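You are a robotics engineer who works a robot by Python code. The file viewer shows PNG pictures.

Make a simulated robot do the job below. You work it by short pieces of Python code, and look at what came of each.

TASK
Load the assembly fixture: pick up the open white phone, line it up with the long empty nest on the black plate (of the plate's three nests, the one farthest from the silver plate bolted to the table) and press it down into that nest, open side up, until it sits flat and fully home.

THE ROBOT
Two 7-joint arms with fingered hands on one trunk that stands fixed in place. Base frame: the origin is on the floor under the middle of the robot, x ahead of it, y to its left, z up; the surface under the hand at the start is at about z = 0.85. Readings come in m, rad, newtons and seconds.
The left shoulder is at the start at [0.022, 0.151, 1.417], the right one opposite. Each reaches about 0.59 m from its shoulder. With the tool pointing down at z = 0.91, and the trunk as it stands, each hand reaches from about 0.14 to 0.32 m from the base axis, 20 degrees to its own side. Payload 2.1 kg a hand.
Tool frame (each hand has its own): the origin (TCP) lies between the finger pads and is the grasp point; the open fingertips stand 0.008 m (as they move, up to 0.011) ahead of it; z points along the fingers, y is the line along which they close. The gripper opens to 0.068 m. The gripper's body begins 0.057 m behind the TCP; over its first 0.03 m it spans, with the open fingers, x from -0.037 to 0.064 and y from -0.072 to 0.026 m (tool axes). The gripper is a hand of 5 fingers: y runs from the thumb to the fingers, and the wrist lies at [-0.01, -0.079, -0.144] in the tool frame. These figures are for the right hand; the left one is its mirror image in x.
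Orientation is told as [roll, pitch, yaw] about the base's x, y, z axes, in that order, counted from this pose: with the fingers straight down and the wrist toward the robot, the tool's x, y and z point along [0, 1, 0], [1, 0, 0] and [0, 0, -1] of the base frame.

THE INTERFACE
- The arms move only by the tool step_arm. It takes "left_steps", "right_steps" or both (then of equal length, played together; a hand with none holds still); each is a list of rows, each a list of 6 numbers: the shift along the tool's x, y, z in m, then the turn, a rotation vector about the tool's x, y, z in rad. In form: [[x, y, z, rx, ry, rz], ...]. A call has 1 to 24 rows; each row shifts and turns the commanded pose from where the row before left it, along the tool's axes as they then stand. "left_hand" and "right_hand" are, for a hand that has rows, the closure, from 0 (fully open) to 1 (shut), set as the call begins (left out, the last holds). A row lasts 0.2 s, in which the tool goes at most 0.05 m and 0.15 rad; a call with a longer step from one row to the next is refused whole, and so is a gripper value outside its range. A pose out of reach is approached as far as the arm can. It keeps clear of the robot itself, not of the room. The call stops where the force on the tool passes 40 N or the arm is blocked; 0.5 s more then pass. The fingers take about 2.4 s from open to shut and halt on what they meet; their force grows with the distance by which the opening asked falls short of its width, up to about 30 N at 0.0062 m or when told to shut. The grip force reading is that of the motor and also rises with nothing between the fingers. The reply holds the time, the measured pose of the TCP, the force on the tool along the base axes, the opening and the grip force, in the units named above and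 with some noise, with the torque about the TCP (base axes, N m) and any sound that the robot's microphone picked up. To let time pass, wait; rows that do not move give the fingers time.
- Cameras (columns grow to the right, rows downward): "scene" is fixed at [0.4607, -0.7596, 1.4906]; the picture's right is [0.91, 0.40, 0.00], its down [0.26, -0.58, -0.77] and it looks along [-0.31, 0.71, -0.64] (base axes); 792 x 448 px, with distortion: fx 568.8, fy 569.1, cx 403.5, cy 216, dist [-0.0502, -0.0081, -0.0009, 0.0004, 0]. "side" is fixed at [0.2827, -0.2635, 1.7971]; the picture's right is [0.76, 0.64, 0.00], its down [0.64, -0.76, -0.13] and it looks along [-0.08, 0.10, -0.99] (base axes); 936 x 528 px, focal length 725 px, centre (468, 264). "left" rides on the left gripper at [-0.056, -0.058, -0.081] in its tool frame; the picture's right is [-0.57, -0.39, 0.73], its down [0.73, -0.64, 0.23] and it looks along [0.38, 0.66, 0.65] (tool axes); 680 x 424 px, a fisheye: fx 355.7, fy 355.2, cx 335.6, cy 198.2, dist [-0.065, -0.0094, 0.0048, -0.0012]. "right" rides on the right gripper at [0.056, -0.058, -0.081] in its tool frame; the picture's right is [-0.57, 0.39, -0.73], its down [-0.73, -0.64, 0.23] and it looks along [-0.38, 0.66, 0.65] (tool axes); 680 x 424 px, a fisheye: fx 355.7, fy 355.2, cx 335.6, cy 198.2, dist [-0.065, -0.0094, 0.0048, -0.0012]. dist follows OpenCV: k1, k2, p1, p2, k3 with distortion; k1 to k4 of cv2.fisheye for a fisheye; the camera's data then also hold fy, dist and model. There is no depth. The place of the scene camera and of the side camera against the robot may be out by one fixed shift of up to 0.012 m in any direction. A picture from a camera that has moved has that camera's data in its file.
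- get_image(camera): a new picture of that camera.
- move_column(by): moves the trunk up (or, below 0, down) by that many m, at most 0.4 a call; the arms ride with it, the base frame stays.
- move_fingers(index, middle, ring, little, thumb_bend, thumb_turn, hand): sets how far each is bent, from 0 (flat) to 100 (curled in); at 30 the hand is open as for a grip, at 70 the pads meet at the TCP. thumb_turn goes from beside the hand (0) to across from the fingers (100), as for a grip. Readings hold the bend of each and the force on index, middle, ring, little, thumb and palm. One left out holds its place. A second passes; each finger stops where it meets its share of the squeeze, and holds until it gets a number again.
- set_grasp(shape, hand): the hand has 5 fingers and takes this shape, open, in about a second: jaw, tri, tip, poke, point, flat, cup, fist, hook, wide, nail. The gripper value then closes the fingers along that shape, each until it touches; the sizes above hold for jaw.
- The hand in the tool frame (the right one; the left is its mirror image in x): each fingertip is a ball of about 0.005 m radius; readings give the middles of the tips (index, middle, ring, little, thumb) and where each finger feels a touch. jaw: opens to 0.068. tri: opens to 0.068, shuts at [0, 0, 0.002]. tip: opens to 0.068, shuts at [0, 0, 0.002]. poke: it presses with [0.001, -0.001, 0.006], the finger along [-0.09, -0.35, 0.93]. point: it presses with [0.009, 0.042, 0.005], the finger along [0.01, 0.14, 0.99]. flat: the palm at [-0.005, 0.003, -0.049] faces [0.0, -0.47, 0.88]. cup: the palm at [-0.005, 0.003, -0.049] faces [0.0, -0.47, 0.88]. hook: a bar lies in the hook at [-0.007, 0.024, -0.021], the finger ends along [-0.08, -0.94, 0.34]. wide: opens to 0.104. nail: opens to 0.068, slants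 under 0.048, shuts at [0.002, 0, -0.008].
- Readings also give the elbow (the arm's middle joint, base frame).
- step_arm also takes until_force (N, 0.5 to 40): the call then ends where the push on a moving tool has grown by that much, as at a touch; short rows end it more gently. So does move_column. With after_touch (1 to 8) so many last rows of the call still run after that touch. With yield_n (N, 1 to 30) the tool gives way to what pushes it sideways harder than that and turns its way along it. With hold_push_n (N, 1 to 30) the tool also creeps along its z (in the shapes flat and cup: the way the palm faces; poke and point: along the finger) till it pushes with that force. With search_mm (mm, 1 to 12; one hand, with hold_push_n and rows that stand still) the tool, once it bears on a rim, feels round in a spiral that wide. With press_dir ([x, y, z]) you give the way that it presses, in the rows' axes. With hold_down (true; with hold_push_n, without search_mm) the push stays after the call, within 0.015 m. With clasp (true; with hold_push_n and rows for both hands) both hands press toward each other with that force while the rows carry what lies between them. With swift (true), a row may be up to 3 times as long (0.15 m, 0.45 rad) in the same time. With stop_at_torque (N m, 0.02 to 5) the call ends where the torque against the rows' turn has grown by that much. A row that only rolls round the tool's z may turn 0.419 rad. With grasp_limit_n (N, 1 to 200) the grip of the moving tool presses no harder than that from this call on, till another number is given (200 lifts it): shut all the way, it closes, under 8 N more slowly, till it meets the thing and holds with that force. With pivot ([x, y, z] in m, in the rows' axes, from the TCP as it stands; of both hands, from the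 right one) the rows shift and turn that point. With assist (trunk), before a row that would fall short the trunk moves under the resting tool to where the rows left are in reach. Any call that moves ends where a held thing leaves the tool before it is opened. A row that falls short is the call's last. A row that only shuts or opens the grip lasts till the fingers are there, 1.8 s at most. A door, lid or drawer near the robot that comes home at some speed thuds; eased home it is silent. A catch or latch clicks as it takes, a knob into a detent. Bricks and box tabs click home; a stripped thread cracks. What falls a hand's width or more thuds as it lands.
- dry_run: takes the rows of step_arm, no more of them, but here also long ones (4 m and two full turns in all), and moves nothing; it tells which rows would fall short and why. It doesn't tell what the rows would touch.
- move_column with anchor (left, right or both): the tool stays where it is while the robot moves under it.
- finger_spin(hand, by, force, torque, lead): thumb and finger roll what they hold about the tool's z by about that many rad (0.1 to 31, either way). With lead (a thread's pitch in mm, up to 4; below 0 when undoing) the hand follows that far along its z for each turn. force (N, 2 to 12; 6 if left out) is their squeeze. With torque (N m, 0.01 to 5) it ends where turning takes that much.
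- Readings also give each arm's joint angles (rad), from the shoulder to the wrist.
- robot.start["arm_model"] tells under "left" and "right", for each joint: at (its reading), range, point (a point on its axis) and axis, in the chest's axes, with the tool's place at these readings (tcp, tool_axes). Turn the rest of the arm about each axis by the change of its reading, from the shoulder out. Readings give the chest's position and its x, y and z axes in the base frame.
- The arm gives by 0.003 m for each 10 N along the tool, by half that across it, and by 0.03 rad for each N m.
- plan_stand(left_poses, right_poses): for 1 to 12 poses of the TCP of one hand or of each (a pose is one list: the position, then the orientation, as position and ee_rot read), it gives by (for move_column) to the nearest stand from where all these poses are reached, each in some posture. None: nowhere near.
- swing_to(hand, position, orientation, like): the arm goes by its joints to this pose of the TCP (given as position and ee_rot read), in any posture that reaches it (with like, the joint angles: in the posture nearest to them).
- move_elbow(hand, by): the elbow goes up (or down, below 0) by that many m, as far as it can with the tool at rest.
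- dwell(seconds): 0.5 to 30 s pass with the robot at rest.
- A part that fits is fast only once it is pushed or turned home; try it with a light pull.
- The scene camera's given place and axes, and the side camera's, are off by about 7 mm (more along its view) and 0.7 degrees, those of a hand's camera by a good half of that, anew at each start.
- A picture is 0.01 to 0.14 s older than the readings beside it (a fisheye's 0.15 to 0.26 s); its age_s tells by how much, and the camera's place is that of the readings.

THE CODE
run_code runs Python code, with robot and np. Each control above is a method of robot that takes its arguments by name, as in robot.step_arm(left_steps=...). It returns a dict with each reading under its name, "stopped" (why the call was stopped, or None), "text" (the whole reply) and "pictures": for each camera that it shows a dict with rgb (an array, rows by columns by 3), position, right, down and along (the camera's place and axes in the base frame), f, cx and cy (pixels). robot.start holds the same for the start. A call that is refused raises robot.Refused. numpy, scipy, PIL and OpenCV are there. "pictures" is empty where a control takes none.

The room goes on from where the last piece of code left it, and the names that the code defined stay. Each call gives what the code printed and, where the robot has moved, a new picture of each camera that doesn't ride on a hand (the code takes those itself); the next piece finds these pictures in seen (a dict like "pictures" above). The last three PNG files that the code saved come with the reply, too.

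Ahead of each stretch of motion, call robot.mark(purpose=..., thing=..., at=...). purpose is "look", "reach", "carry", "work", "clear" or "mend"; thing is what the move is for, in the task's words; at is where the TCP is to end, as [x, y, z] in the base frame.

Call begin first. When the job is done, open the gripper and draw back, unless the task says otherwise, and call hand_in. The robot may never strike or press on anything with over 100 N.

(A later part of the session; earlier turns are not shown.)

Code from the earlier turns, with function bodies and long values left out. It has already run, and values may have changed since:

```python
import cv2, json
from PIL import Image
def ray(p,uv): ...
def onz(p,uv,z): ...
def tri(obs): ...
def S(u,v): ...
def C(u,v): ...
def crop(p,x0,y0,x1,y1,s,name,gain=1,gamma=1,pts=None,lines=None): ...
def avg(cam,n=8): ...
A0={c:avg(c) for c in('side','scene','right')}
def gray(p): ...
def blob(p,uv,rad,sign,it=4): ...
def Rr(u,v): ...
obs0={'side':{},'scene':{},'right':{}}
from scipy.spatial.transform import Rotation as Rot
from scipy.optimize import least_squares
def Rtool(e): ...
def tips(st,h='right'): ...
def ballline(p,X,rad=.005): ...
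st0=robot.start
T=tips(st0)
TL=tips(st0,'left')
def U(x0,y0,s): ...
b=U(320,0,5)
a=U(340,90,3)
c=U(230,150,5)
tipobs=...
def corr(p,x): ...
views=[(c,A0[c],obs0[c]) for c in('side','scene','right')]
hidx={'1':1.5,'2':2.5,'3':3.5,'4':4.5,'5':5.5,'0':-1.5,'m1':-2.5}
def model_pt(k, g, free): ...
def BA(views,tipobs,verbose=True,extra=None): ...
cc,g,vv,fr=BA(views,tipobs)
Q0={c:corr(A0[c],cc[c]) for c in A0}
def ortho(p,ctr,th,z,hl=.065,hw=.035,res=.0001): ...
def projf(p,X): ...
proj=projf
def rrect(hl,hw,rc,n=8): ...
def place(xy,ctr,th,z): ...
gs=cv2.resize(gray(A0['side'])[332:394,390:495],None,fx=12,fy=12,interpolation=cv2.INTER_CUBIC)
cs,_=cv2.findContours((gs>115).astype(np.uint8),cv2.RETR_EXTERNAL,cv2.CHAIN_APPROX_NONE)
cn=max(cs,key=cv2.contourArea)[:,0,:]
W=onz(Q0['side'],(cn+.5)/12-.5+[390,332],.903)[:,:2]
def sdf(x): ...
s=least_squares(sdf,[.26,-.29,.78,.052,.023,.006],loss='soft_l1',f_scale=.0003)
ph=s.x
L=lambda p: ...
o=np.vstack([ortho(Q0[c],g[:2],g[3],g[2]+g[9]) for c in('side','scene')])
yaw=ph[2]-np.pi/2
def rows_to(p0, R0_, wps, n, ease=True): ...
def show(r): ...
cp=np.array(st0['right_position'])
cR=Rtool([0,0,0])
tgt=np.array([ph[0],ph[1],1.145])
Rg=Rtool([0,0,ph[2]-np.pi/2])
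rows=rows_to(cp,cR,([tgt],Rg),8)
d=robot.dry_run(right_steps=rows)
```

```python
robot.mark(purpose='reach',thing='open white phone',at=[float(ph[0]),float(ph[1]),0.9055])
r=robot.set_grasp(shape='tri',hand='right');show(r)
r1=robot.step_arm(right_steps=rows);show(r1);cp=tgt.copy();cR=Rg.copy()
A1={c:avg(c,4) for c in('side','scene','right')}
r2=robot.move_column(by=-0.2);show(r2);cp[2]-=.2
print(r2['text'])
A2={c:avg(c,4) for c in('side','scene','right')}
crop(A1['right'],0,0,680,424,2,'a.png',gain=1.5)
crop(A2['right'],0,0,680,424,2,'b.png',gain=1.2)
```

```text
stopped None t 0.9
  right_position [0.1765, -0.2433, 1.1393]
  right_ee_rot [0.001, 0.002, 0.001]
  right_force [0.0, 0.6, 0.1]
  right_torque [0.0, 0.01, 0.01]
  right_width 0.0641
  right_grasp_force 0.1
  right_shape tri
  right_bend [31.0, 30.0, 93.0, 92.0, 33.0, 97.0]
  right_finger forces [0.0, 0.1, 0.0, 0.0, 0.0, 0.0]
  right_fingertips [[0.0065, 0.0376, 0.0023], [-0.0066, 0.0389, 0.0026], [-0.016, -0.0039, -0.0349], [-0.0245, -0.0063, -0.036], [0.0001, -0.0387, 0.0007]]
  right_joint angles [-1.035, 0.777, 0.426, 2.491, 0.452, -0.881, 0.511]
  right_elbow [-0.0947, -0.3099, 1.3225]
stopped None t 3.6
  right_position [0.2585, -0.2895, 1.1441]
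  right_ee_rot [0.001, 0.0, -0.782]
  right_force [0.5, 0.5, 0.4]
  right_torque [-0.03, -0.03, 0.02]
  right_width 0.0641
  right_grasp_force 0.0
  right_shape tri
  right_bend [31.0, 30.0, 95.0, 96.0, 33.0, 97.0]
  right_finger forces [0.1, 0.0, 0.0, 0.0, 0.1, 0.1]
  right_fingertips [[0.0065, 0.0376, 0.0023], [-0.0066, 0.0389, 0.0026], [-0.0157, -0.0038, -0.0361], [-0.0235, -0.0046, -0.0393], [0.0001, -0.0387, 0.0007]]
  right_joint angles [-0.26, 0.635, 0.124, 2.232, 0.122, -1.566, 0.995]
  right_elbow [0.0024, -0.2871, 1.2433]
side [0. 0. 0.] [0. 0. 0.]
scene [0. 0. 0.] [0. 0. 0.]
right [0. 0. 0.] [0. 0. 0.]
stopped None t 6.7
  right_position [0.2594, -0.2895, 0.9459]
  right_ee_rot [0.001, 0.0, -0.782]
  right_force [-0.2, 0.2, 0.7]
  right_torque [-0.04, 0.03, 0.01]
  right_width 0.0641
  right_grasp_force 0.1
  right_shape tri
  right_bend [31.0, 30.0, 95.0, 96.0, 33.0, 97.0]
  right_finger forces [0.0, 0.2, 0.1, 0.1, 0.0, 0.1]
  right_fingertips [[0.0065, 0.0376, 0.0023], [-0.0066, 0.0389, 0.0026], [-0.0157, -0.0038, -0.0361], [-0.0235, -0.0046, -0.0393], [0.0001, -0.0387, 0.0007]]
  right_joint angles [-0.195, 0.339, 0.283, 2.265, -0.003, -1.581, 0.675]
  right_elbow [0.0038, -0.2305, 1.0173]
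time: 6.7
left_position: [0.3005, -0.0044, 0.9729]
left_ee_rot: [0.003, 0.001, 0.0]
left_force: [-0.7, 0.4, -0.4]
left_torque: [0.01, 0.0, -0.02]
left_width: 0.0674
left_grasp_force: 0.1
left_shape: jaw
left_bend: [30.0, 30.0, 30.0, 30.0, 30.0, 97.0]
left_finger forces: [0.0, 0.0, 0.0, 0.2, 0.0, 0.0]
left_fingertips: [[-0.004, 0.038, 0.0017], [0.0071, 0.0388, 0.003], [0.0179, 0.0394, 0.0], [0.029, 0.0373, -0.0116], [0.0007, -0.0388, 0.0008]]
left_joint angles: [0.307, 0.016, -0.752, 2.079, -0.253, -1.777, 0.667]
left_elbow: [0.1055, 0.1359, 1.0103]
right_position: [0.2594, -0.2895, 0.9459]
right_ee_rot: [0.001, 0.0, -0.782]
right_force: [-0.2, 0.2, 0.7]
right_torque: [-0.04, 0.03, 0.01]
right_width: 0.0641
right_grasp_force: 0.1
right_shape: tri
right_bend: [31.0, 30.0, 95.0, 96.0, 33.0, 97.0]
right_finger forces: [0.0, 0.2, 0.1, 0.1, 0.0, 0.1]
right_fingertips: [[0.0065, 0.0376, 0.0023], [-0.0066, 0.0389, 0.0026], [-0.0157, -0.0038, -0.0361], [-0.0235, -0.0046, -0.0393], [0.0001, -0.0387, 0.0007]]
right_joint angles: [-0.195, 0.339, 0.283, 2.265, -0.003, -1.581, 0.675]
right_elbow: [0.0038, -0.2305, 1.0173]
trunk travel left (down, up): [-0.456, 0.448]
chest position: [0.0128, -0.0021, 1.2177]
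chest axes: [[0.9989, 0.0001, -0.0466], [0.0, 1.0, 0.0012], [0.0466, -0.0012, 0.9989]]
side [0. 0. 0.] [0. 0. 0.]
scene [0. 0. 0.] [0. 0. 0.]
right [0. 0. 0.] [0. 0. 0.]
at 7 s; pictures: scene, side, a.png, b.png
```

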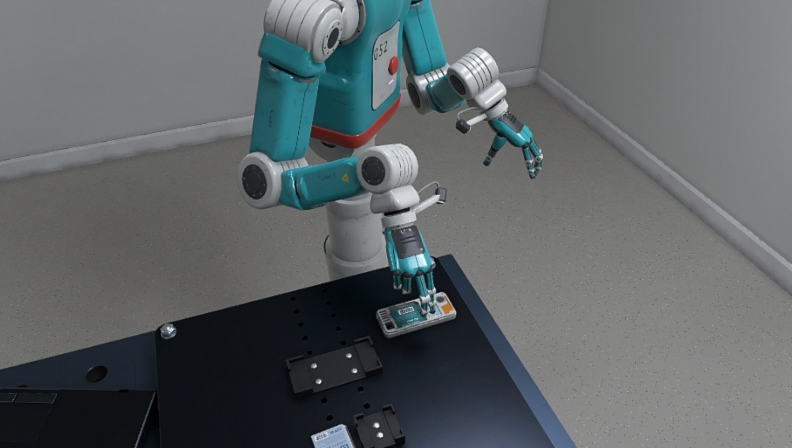

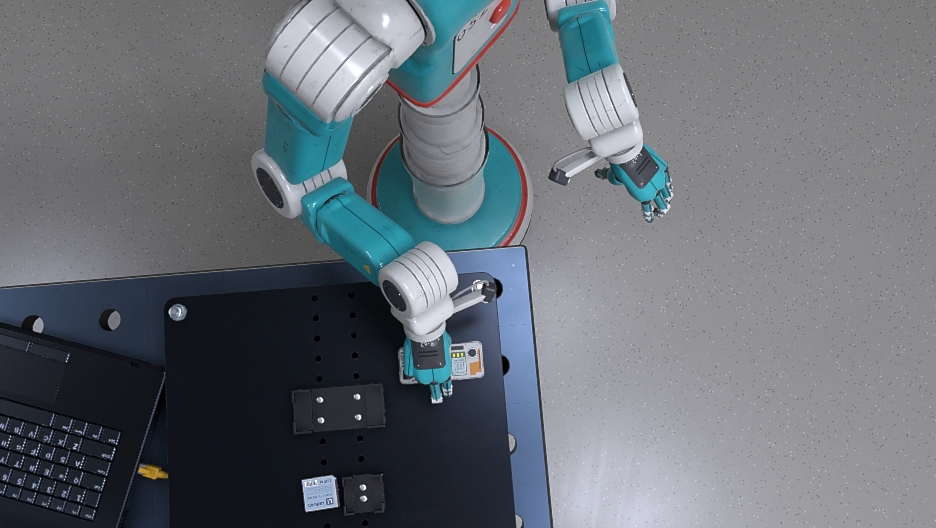

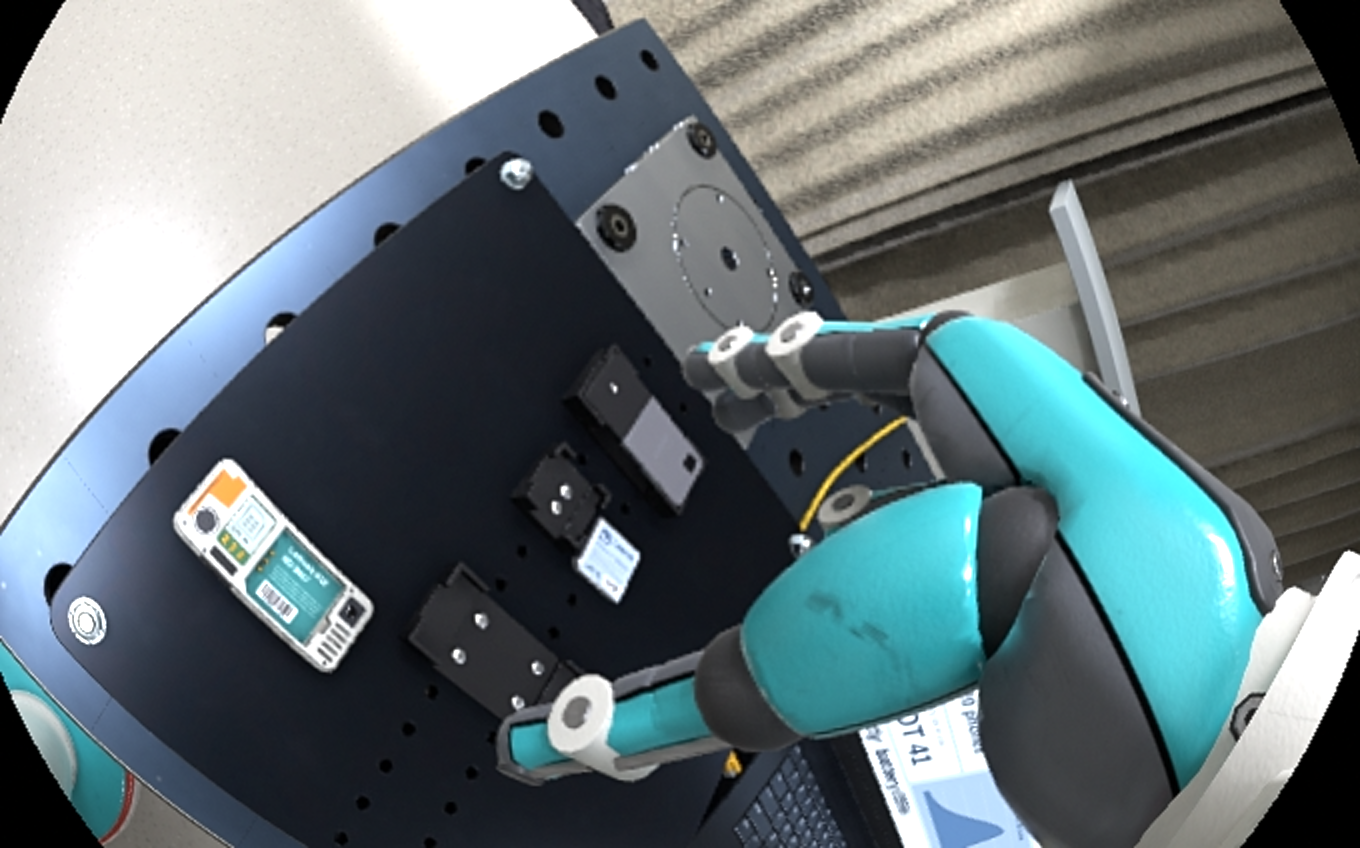

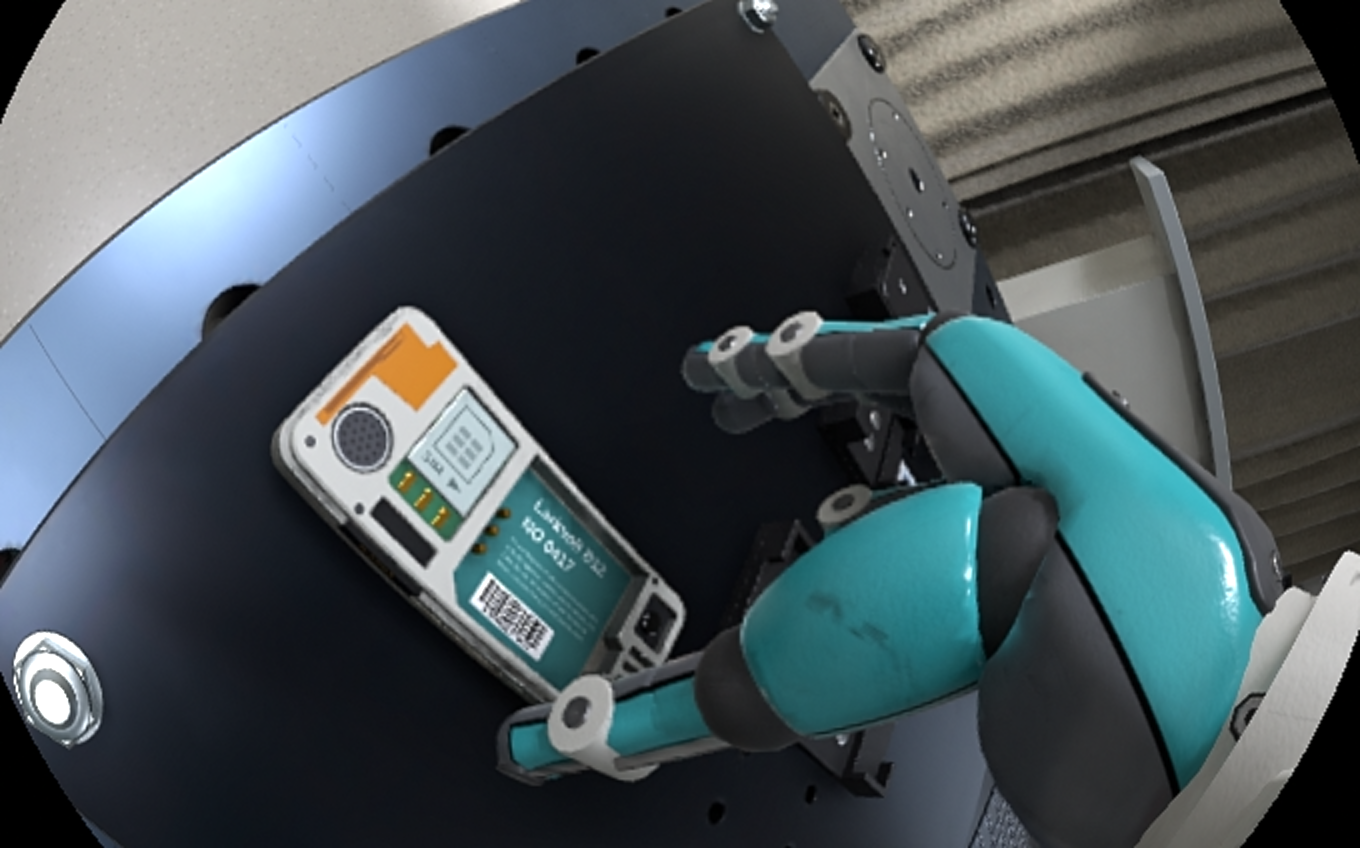

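```python
q1=corr(A1['right'],cc['right']);q2=corr(A2['right'],cc['right'])
ks=['hR1','hR2','hR3','hR4','hL2','hL3','hR0','hRm1','hL0','hLm1','s2','s3','s4']
o1={}
for k in ks:
    uv=proj(q1,model_pt(k,g,fr))[0];o1[k]=blob(A1['right'],uv,5,-1 if k[0]=='h' else 1);print(k,(o1[k]-uv).round(1))
crop(q1,70,215,310,424,6,'a.png',gain=1.3,gamma=.7,pts=list(o1.values())+[proj(q1,fr[k])[0] for k in fr],lines=L(q1))
crop(q2,125,140,365,370,6,'b.png',gain=1.2,gamma=.8,pts=[proj(q2,fr[k])[0] for k in fr],lines=L(q2))
crop(q2,330,240,470,424,7,'c.png',gain=3,gamma=.8,pts=[proj(q2,model_pt(k,g,fr))[0] for k in obs0['scene']])
```

```text
hR1 [-0.3  0.9]
hR2 [-0.9  1. ]
hR3 [-0.6  0.8]
hR4 [-0.8  1.1]
hL2 [-0.8  1. ]
hL3 [-0.8  0.7]
hR0 [-0.9  1.2]
hRm1 [-1.  1.]
hL0 [-0.7  1. ]
hLm1 [-1.1  0.9]
s2 [-1.   1.1]
s3 [-1.3  1.4]
s4 [-1.3  1.3]
at 7 s; pictures: a.png, b.png, c.png
```

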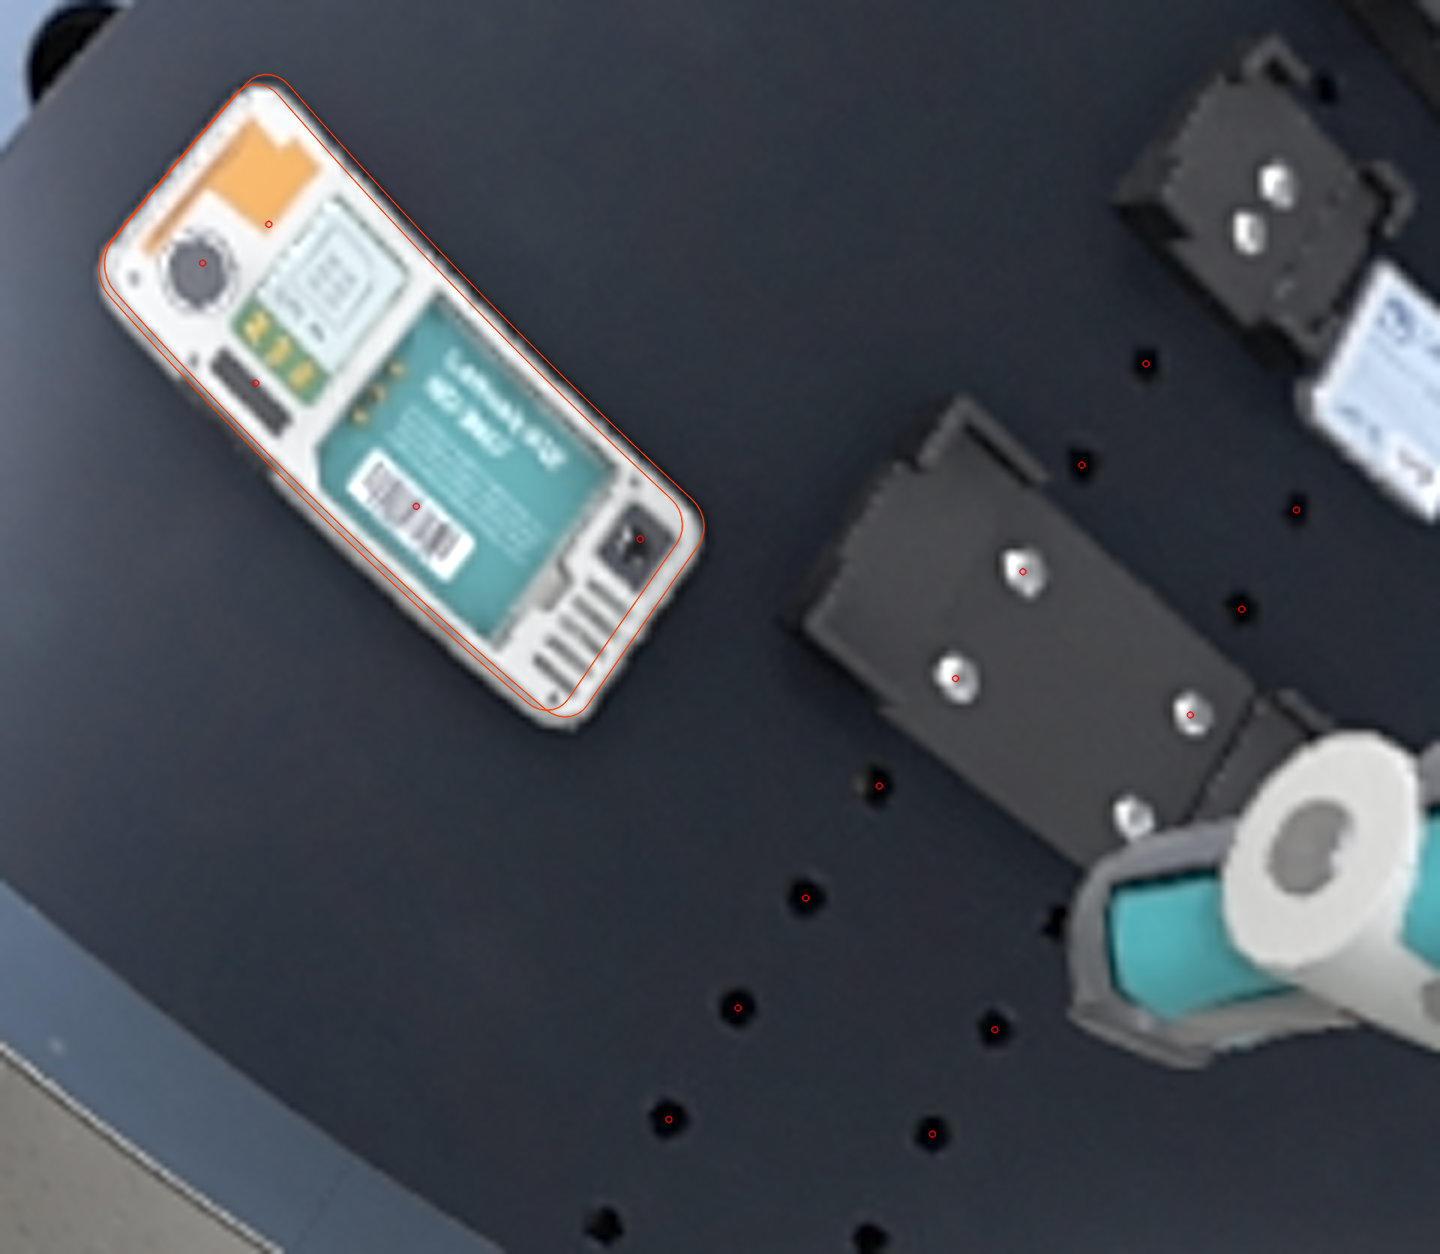

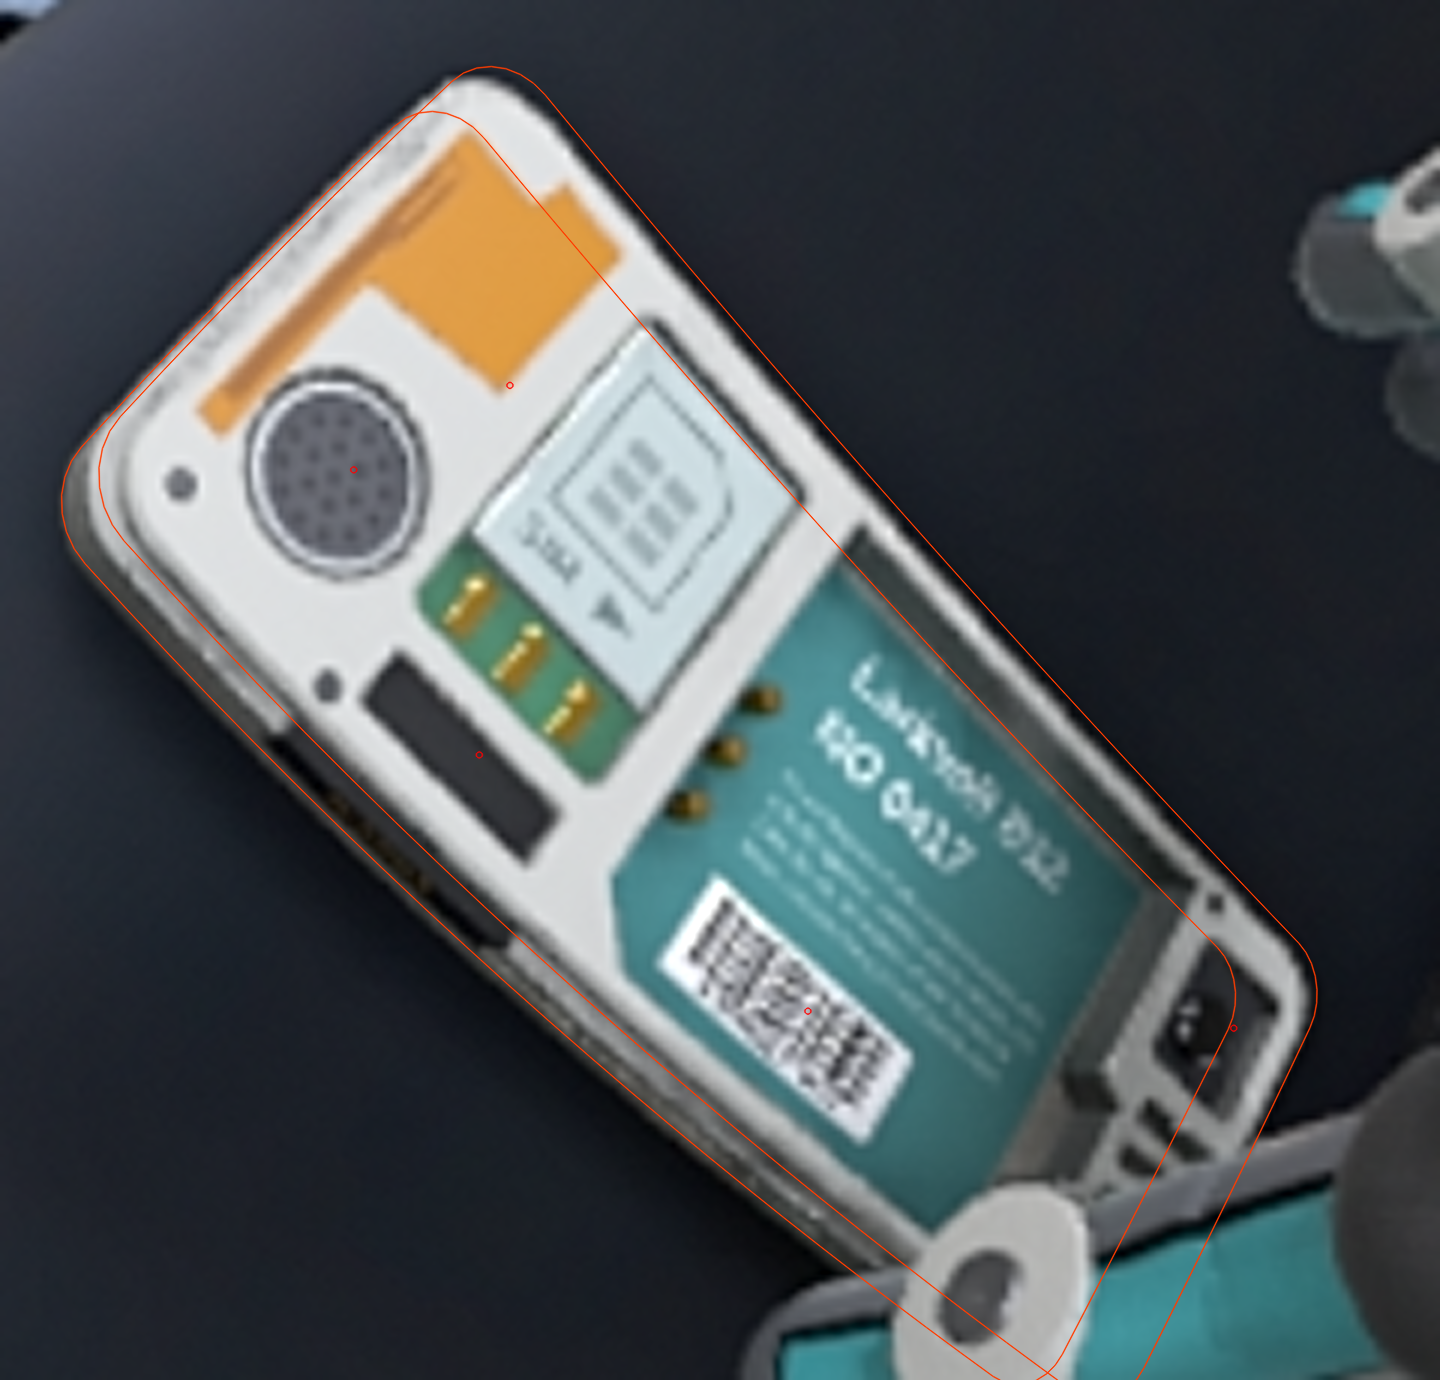

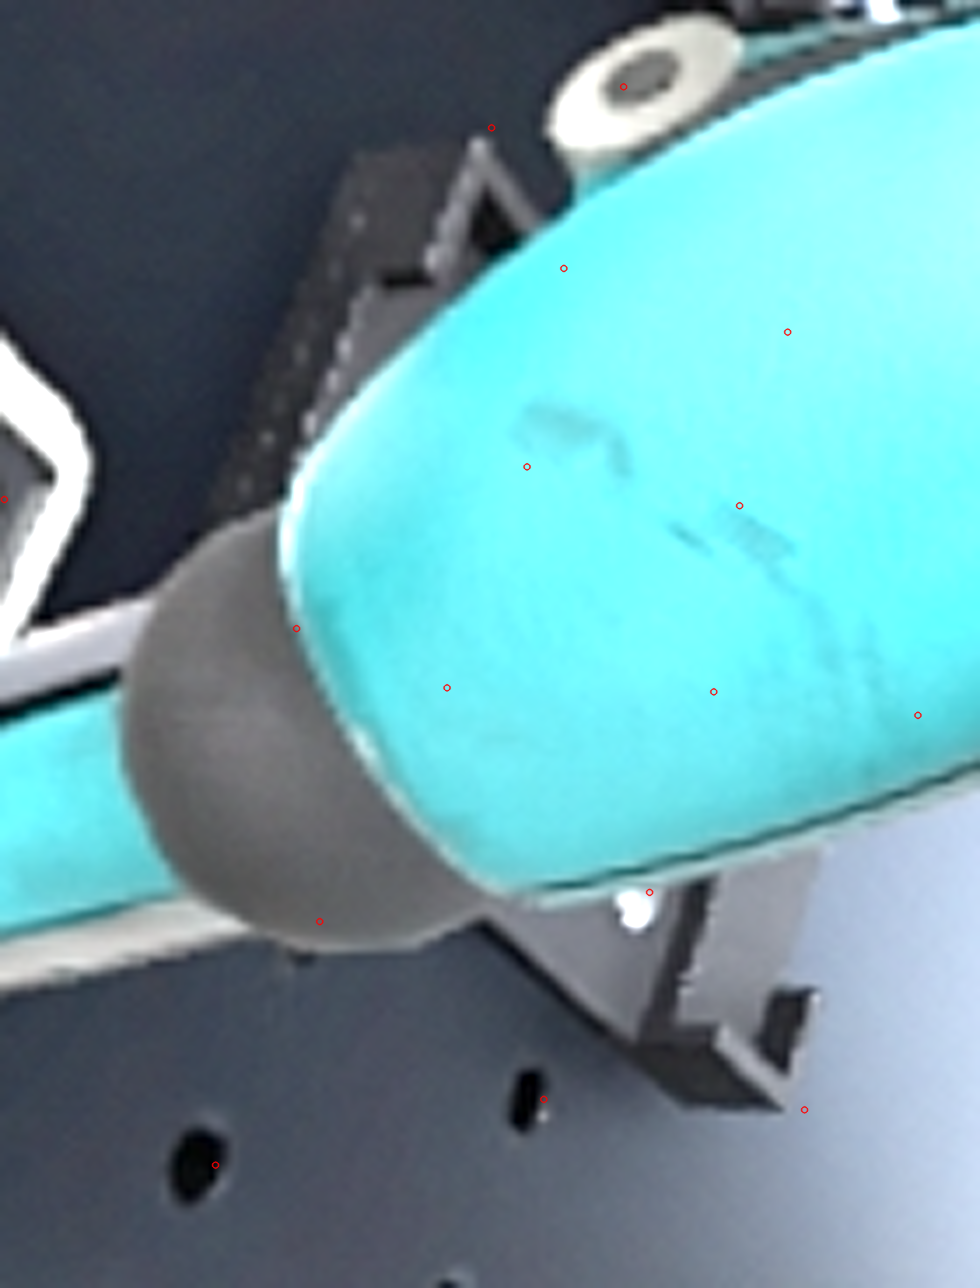

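```python
a=U(70,215,6);b=U(125,140,6);c=U(330,240,7)
o1.update(p_spk=a(199,272),p_or=a(267,233),p_slot=a(252,393),p_bar=a(411,516),p_cam=a(636,547),s1=a(1133,816),nRb=a(962,393),nRt=a(803,627),hR5=blob(q1,a(604,1225),5.5,-1),hL4=blob(q1,a(870,1238),5,-1))
o1.pop('hL4')
o2=dict(p_spk=b(338,472),p_or=b(501,395),p_slot=b(461,757),p_bar=b(790,1011),p_cam=b(1218,1033),nRb=c(480,135),nLt=c(788,1111),hR2=c(198,1165),hL1=c(527,1101))
for o,p in((o1,q1),): o['bolt']=blob(p,(43.5,310),15,1)
A2['right']['w']=1.8
views=[(c_,A0[c_],obs0[c_]) for c_ in('side','scene','right')]+[('right',A1['right'],o1),('right',A2['right'],o2)]
cc,g,vv,fr=BA(views,tipobs)
print(vv)
Q0={c:corr(A0[c],cc[c]) for c in A0}
W=onz(Q0['side'],(cn+.5)/12-.5+[390,332],g[2]+.009)[:,:2]
s=least_squares(sdf,[.26,-.29,.78,.052,.023,.006],loss='soft_l1',f_scale=.0003);ph=s.x;print(ph,np.degrees(ph[2]))
q2=corr(corr(A2['right'],cc['right']),vv[4])
L=lambda p:[proj(p,place(rrect(*ph[3:6]),ph,ph[2],z)) for z in(g[2],g[2]+.009)]
crop(q2,125,140,365,370,6,'b.png',gain=1.2,gamma=.7,pts=[proj(q2,fr[k])[0] for k in fr],lines=L(q2))
s2=corr(A2['scene'],cc['scene'])
crop(s2,370,250,470,345,10,'a.png',gain=1.2,lines=[ballline(s2,X) for X in tips(r2)])
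```

```text
side {'hL1': (0.0, 0.0), 'hL2': (-0.0, 0.0), 'hL3': (-0.0, -0.1), 'hL4': (0.1, 0.1), 'hL5': (0.0, 0.0), 'hR1': (0.1, -0.0), 'hR2': (0.0, 0.0), 'hR4': (-0.0, 0.0), 'hR5': (0.1, -0.0), 'hL0': (0.2, 0.0), 'hR0': (0.0, -0.2), 'hLm1': (0.2, -0.0), 'hRm1': (0.2, -0.2), 's1': (-0.2, -0.1), 's2': (-0.2, -0.1), 's3': (0.0, 0.2), 's4': (-0.2, 0.3), 'p_spk': (0.2, 0.2), 'p_cam': (-0.1, 0.0), 'p_slot': (0.0, 0.1), 'p_bar': (-0.1, 0.0), 'p_or': (-0.2, 0.1), 'nLt': (-0.3, 0.0), 'nRt': (-0.8, -0.0), 'nRb': (-0.2, 0.2), 'nLb': (-0.2, 0.0), 'bolt': (0.1, -0.3)}
scene {'hL1': (-0.2, 0.0), 'hL2': (0.0, 0.1), 'hL3': (0.0, 0.0), 'hL4': (0.0, -0.1), 'hL5': (0.0, -0.0), 'hR1': (0.0, -0.0), 'hR2': (0.1, 0.1), 'hR3': (0.1, 0.0), 'hR4': (0.0, -0.1), 'hR5': (-0.0, -0.1), 'hL0': (0.2, -0.1), 'hR0': (0.0, 0.0), 'hLm1': (0.2, -0.2), 'hRm1': (0.1, -0.2), 's1': (-0.2, 0.1), 's2': (-0.2, 0.1), 's3': (-0.1, 0.2), 's4': (-0.0, 0.3), 'p_spk': (0.1, -0.1), 'p_cam': (-0.2, -0.1), 'p_slot': (0.2, -0.1), 'p_bar': (0.1, -0.0), 'p_or': (-0.2, -0.1), 'nLt': (0.1, -0.5), 'nRt': (0.3, 0.1), 'nRb': (-0.2, 0.2), 'nLb': (-0.2, -0.0), 'bolt': (-0.8, 0.6)}
right {'hR1': (-0.1, -0.1), 'hR2': (0.1, 0.0), 'hR3': (-0.1, 0.1), 'hR4': (0.1, -0.0), 'hR5': (-0.4, -0.0), 'hL1': (0.1, -0.1), 'hL2': (0.2, -0.2), 'hL3': (0.0, 0.0), 'hL4': (0.1, -0.1), 'hL5': (-0.2, -0.1), 's2': (-0.1, 0.3), 's3': (0.3, 0.1), 'p_spk': (-0.1, 0.3), 'p_cam': (-0.1, -0.1), 'p_slot': (-0.3, 0.3), 'p_bar': (-0.2, -0.0), 'p_or': (0.1, 0.3), 'nLt': (0.0, -0.3), 'nRt': (0.4, -0.1), 'nRb': (-0.7, -0.0), 'nLb': (0.1, -0.1), 'bolt': (0.9, -0.9)}
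right {'hR1': (-0.5, 0.2), 'hR2': (0.1, -0.0), 'hR3': (-0.1, 0.2), 'hR4': (0.2, -0.2), 'hL2': (0.1, -0.1), 'hL3': (0.1, 0.2), 'hR0': (-0.1, -0.0), 'hRm1': (0.0, 0.1), 'hL0': (-0.3, 0.1), 'hLm1': (0.2, 0.1), 's2': (0.0, 0.0), 's3': (0.3, -0.3), 's4': (0.3, -0.3), 'p_spk': (-0.2, -0.2), 'p_or': (-0.2, 0.1), 'p_slot': (-0.2, -0.3), 'p_bar': (0.1, -0.4), 'p_cam': (-0.1, -0.1), 's1': (-0.4, 0.3), 'nRb': (-0.0, -0.1), 'nRt': (-0.0, 0.0), 'hR5': (0.0, -0.2), 'bolt': (-0.2, 0.3)}
right {'p_spk': (0.2, 0.3), 'p_or': (-0.2, -0.4), 'p_slot': (0.2, 0.2), 'p_bar': (0.1, 0.3), 'p_cam': (-0.0, -0.3), 'nRb': (-0.7, -0.3), 'nLt': (0.4, 0.1), 'hR2': (-0.0, 0.1), 'hL1': (0.1, -0.0)}
tip scene [ 0.5 -0.1]
tip scene [-0.5 -0.1]
tip scene [-0.8 -0.2]
tip scene [ 0.5 -0.6]
tip scene [-0.5  0.5]
tip side [ 2.8 -0.4]
tip side [-0.4  0.1]
tip side [-0.4 -0.5]
tip side [-1.3  0.1]
tip right [-0.8  2.3]
tip right [-1.3  0.9]
tip right [0.2 0.1]
tip right [-2.2 -0.8]
tip right [ 3.5 -0.9]
{'side': array([-0.0036,  0.0035, -0.0005,  0.0052,  0.0024, -0.0055]), 'scene': array([-0.0065,  0.0039, -0.0051,  0.0075, -0.0068, -0.0098]), 'right': array([-0.0025, -0.0015, -0.0021, -0.0045,  0.0018,  0.0019])}
g [ 0.2014 -0.4129  0.8928  0.7884  0.025   0.0228  0.0037  0.0552  0.026
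  0.0139  0.0008  0.0003] 45.16991273007796
sd [0.0007 0.0008 0.001  0.0028 0.0001 0.0001 0.0002 0.0002 0.0002 0.0003
 0.0002 0.0002]
{'bolt': array([ 0.2371, -0.1884,  0.9008]), 'p_bar': array([ 0.2448, -0.2902,  0.8991]), 'p_cam': array([ 0.2378, -0.3271,  0.9046]), 'p_or': array([ 0.2872, -0.2682,  0.9054]), 'p_slot': array([ 0.2639, -0.2637,  0.9048]), 'p_spk': array([ 0.2815, -0.2563,  0.9053])}
[[-0.      0.      0.     -0.     -0.     -0.    ]
 [ 0.      0.     -0.     -0.      0.     -0.    ]
 [-0.0005  0.0001 -0.0001 -0.0006 -0.0009  0.0005]
 [ 0.0001 -0.0004 -0.      0.0005  0.0008  0.0005]
 [ 0.0002  0.0001 -0.0001 -0.0002  0.0004 -0.0007]]
[ 0.2603 -0.2898  0.7857  0.0514  0.0223  0.0053] 45.01472592108421
at 7 s; pictures: b.png, a.png
```

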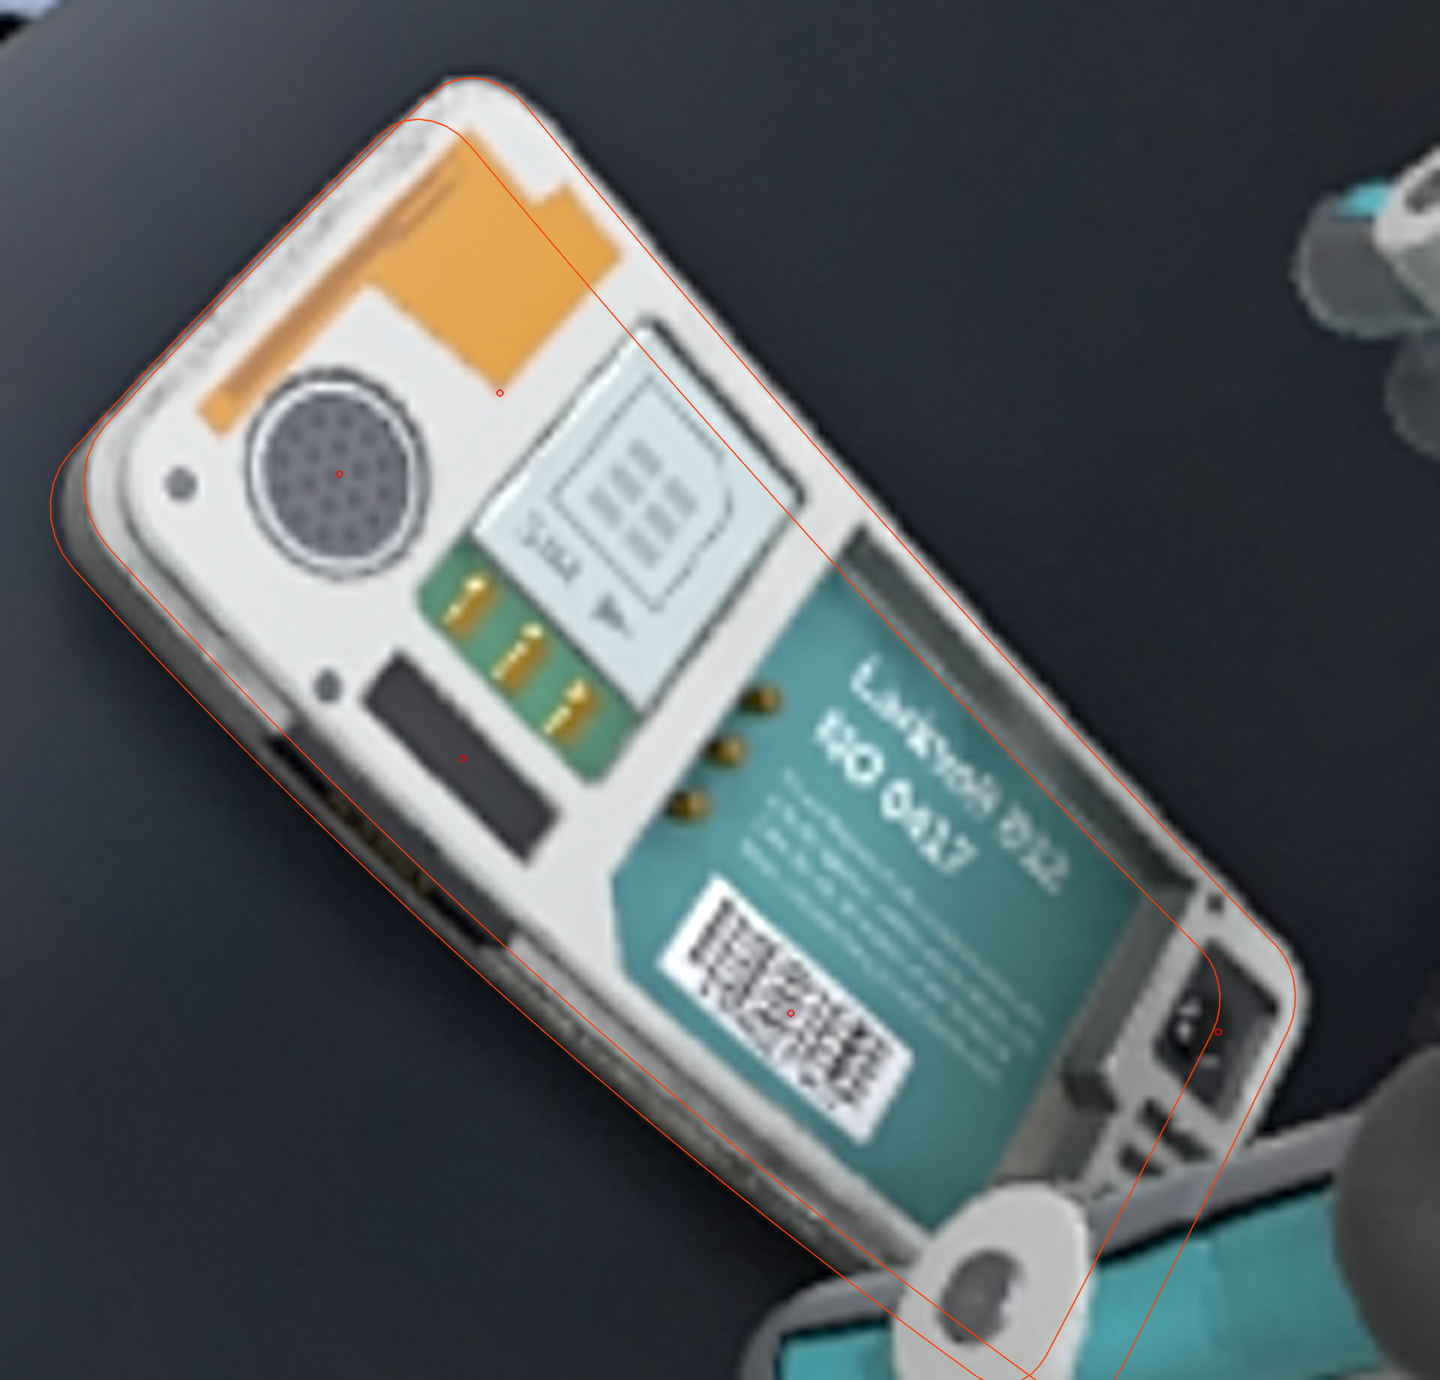

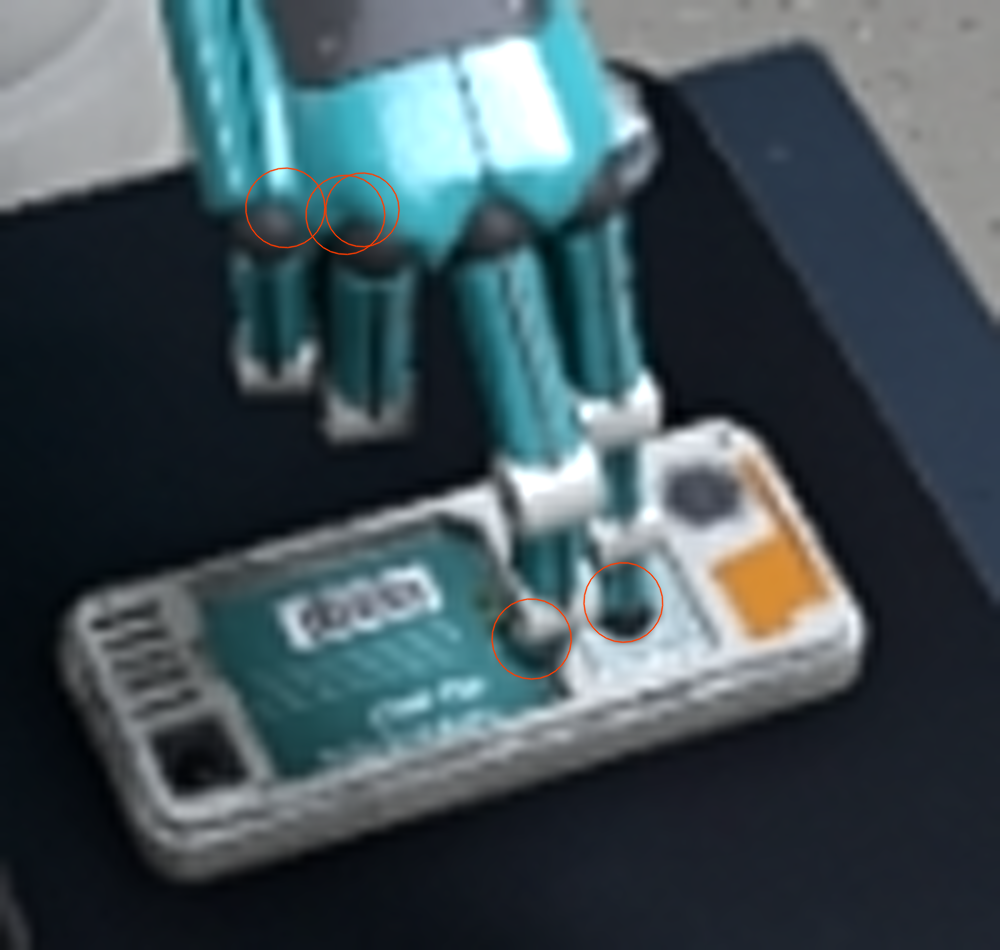

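```python
def go(st,p1,R1=None,n=4,via=(),zeros=0,**kw):
    # relative to the measured pose
    p0=np.array(st['right_position']);R0_=Rtool(st['right_ee_rot'])
    rows=rows_to(p0,R0_,(list(via)+[np.array(p1)],R0_ if R1 is None else R1),n)+[[0]*6]*zeros
    r=robot.step_arm(right_steps=rows,**kw);show(r);return r
robot.mark(purpose='reach',thing='open white phone',at=[float(ph[0]),float(ph[1]),0.9035])
r3=go(r2,[ph[0],ph[1],.9035],n=6,right_hand=0.2,until_force=5)
A3={c:avg(c,4) for c in('scene','right')}
q3=corr(A3['right'],cc['right']);s3=corr(A3['scene'],cc['scene'])
crop(q3,120,20,480,380,4,'b.png',gain=1.2,gamma=.7,lines=L(q3)+[ballline(q3,X) for X in tips(r3)[[0,1,4]]])
crop(s3,370,270,470,355,10,'a.png',gain=1.2,gamma=.8,lines=[ballline(s3,X) for X in tips(r3)[[0,1,4]]])
print(tips(r3))
```

```text
stopped None t 9.0
  right_position [0.2593, -0.2893, 0.9032]
  right_ee_rot [0.001, 0.0, -0.782]
  right_force [-0.3, -0.3, 0.6]
  right_torque [-0.02, 0.0, 0.0]
  right_width 0.0557
  right_grasp_force 0.1
  right_shape tri
  right_bend [38.0, 38.0, 95.0, 97.0, 37.0, 99.0]
  right_finger forces [0.0, 0.0, 0.1, 0.1, 0.1, 0.1]
  right_fingertips [[0.0052, 0.0318, 0.0028], [-0.0061, 0.0325, 0.0031], [-0.0164, -0.0037, -0.0378], [-0.0237, -0.0063, -0.0404], [0.0004, -0.0319, 0.0022]]
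  right_joint angles [-0.243, 0.29, 0.244, 2.11, -0.065, -1.372, 0.707]
  right_elbow [-0.0049, -0.2232, 1.0122]
scene [0. 0. 0.] [0. 0. 0.]
right [0. 0. 0.] [0. 0. 0.]
[[ 0.2855 -0.308   0.9004]
 [ 0.2781 -0.3165  0.9001]
 [ 0.2451 -0.2984  0.941 ]
 [ 0.2381 -0.3017  0.9436]
 [ 0.237  -0.2665  0.901 ]]
at 9 s; pictures: scene, side, b.png, a.png
```

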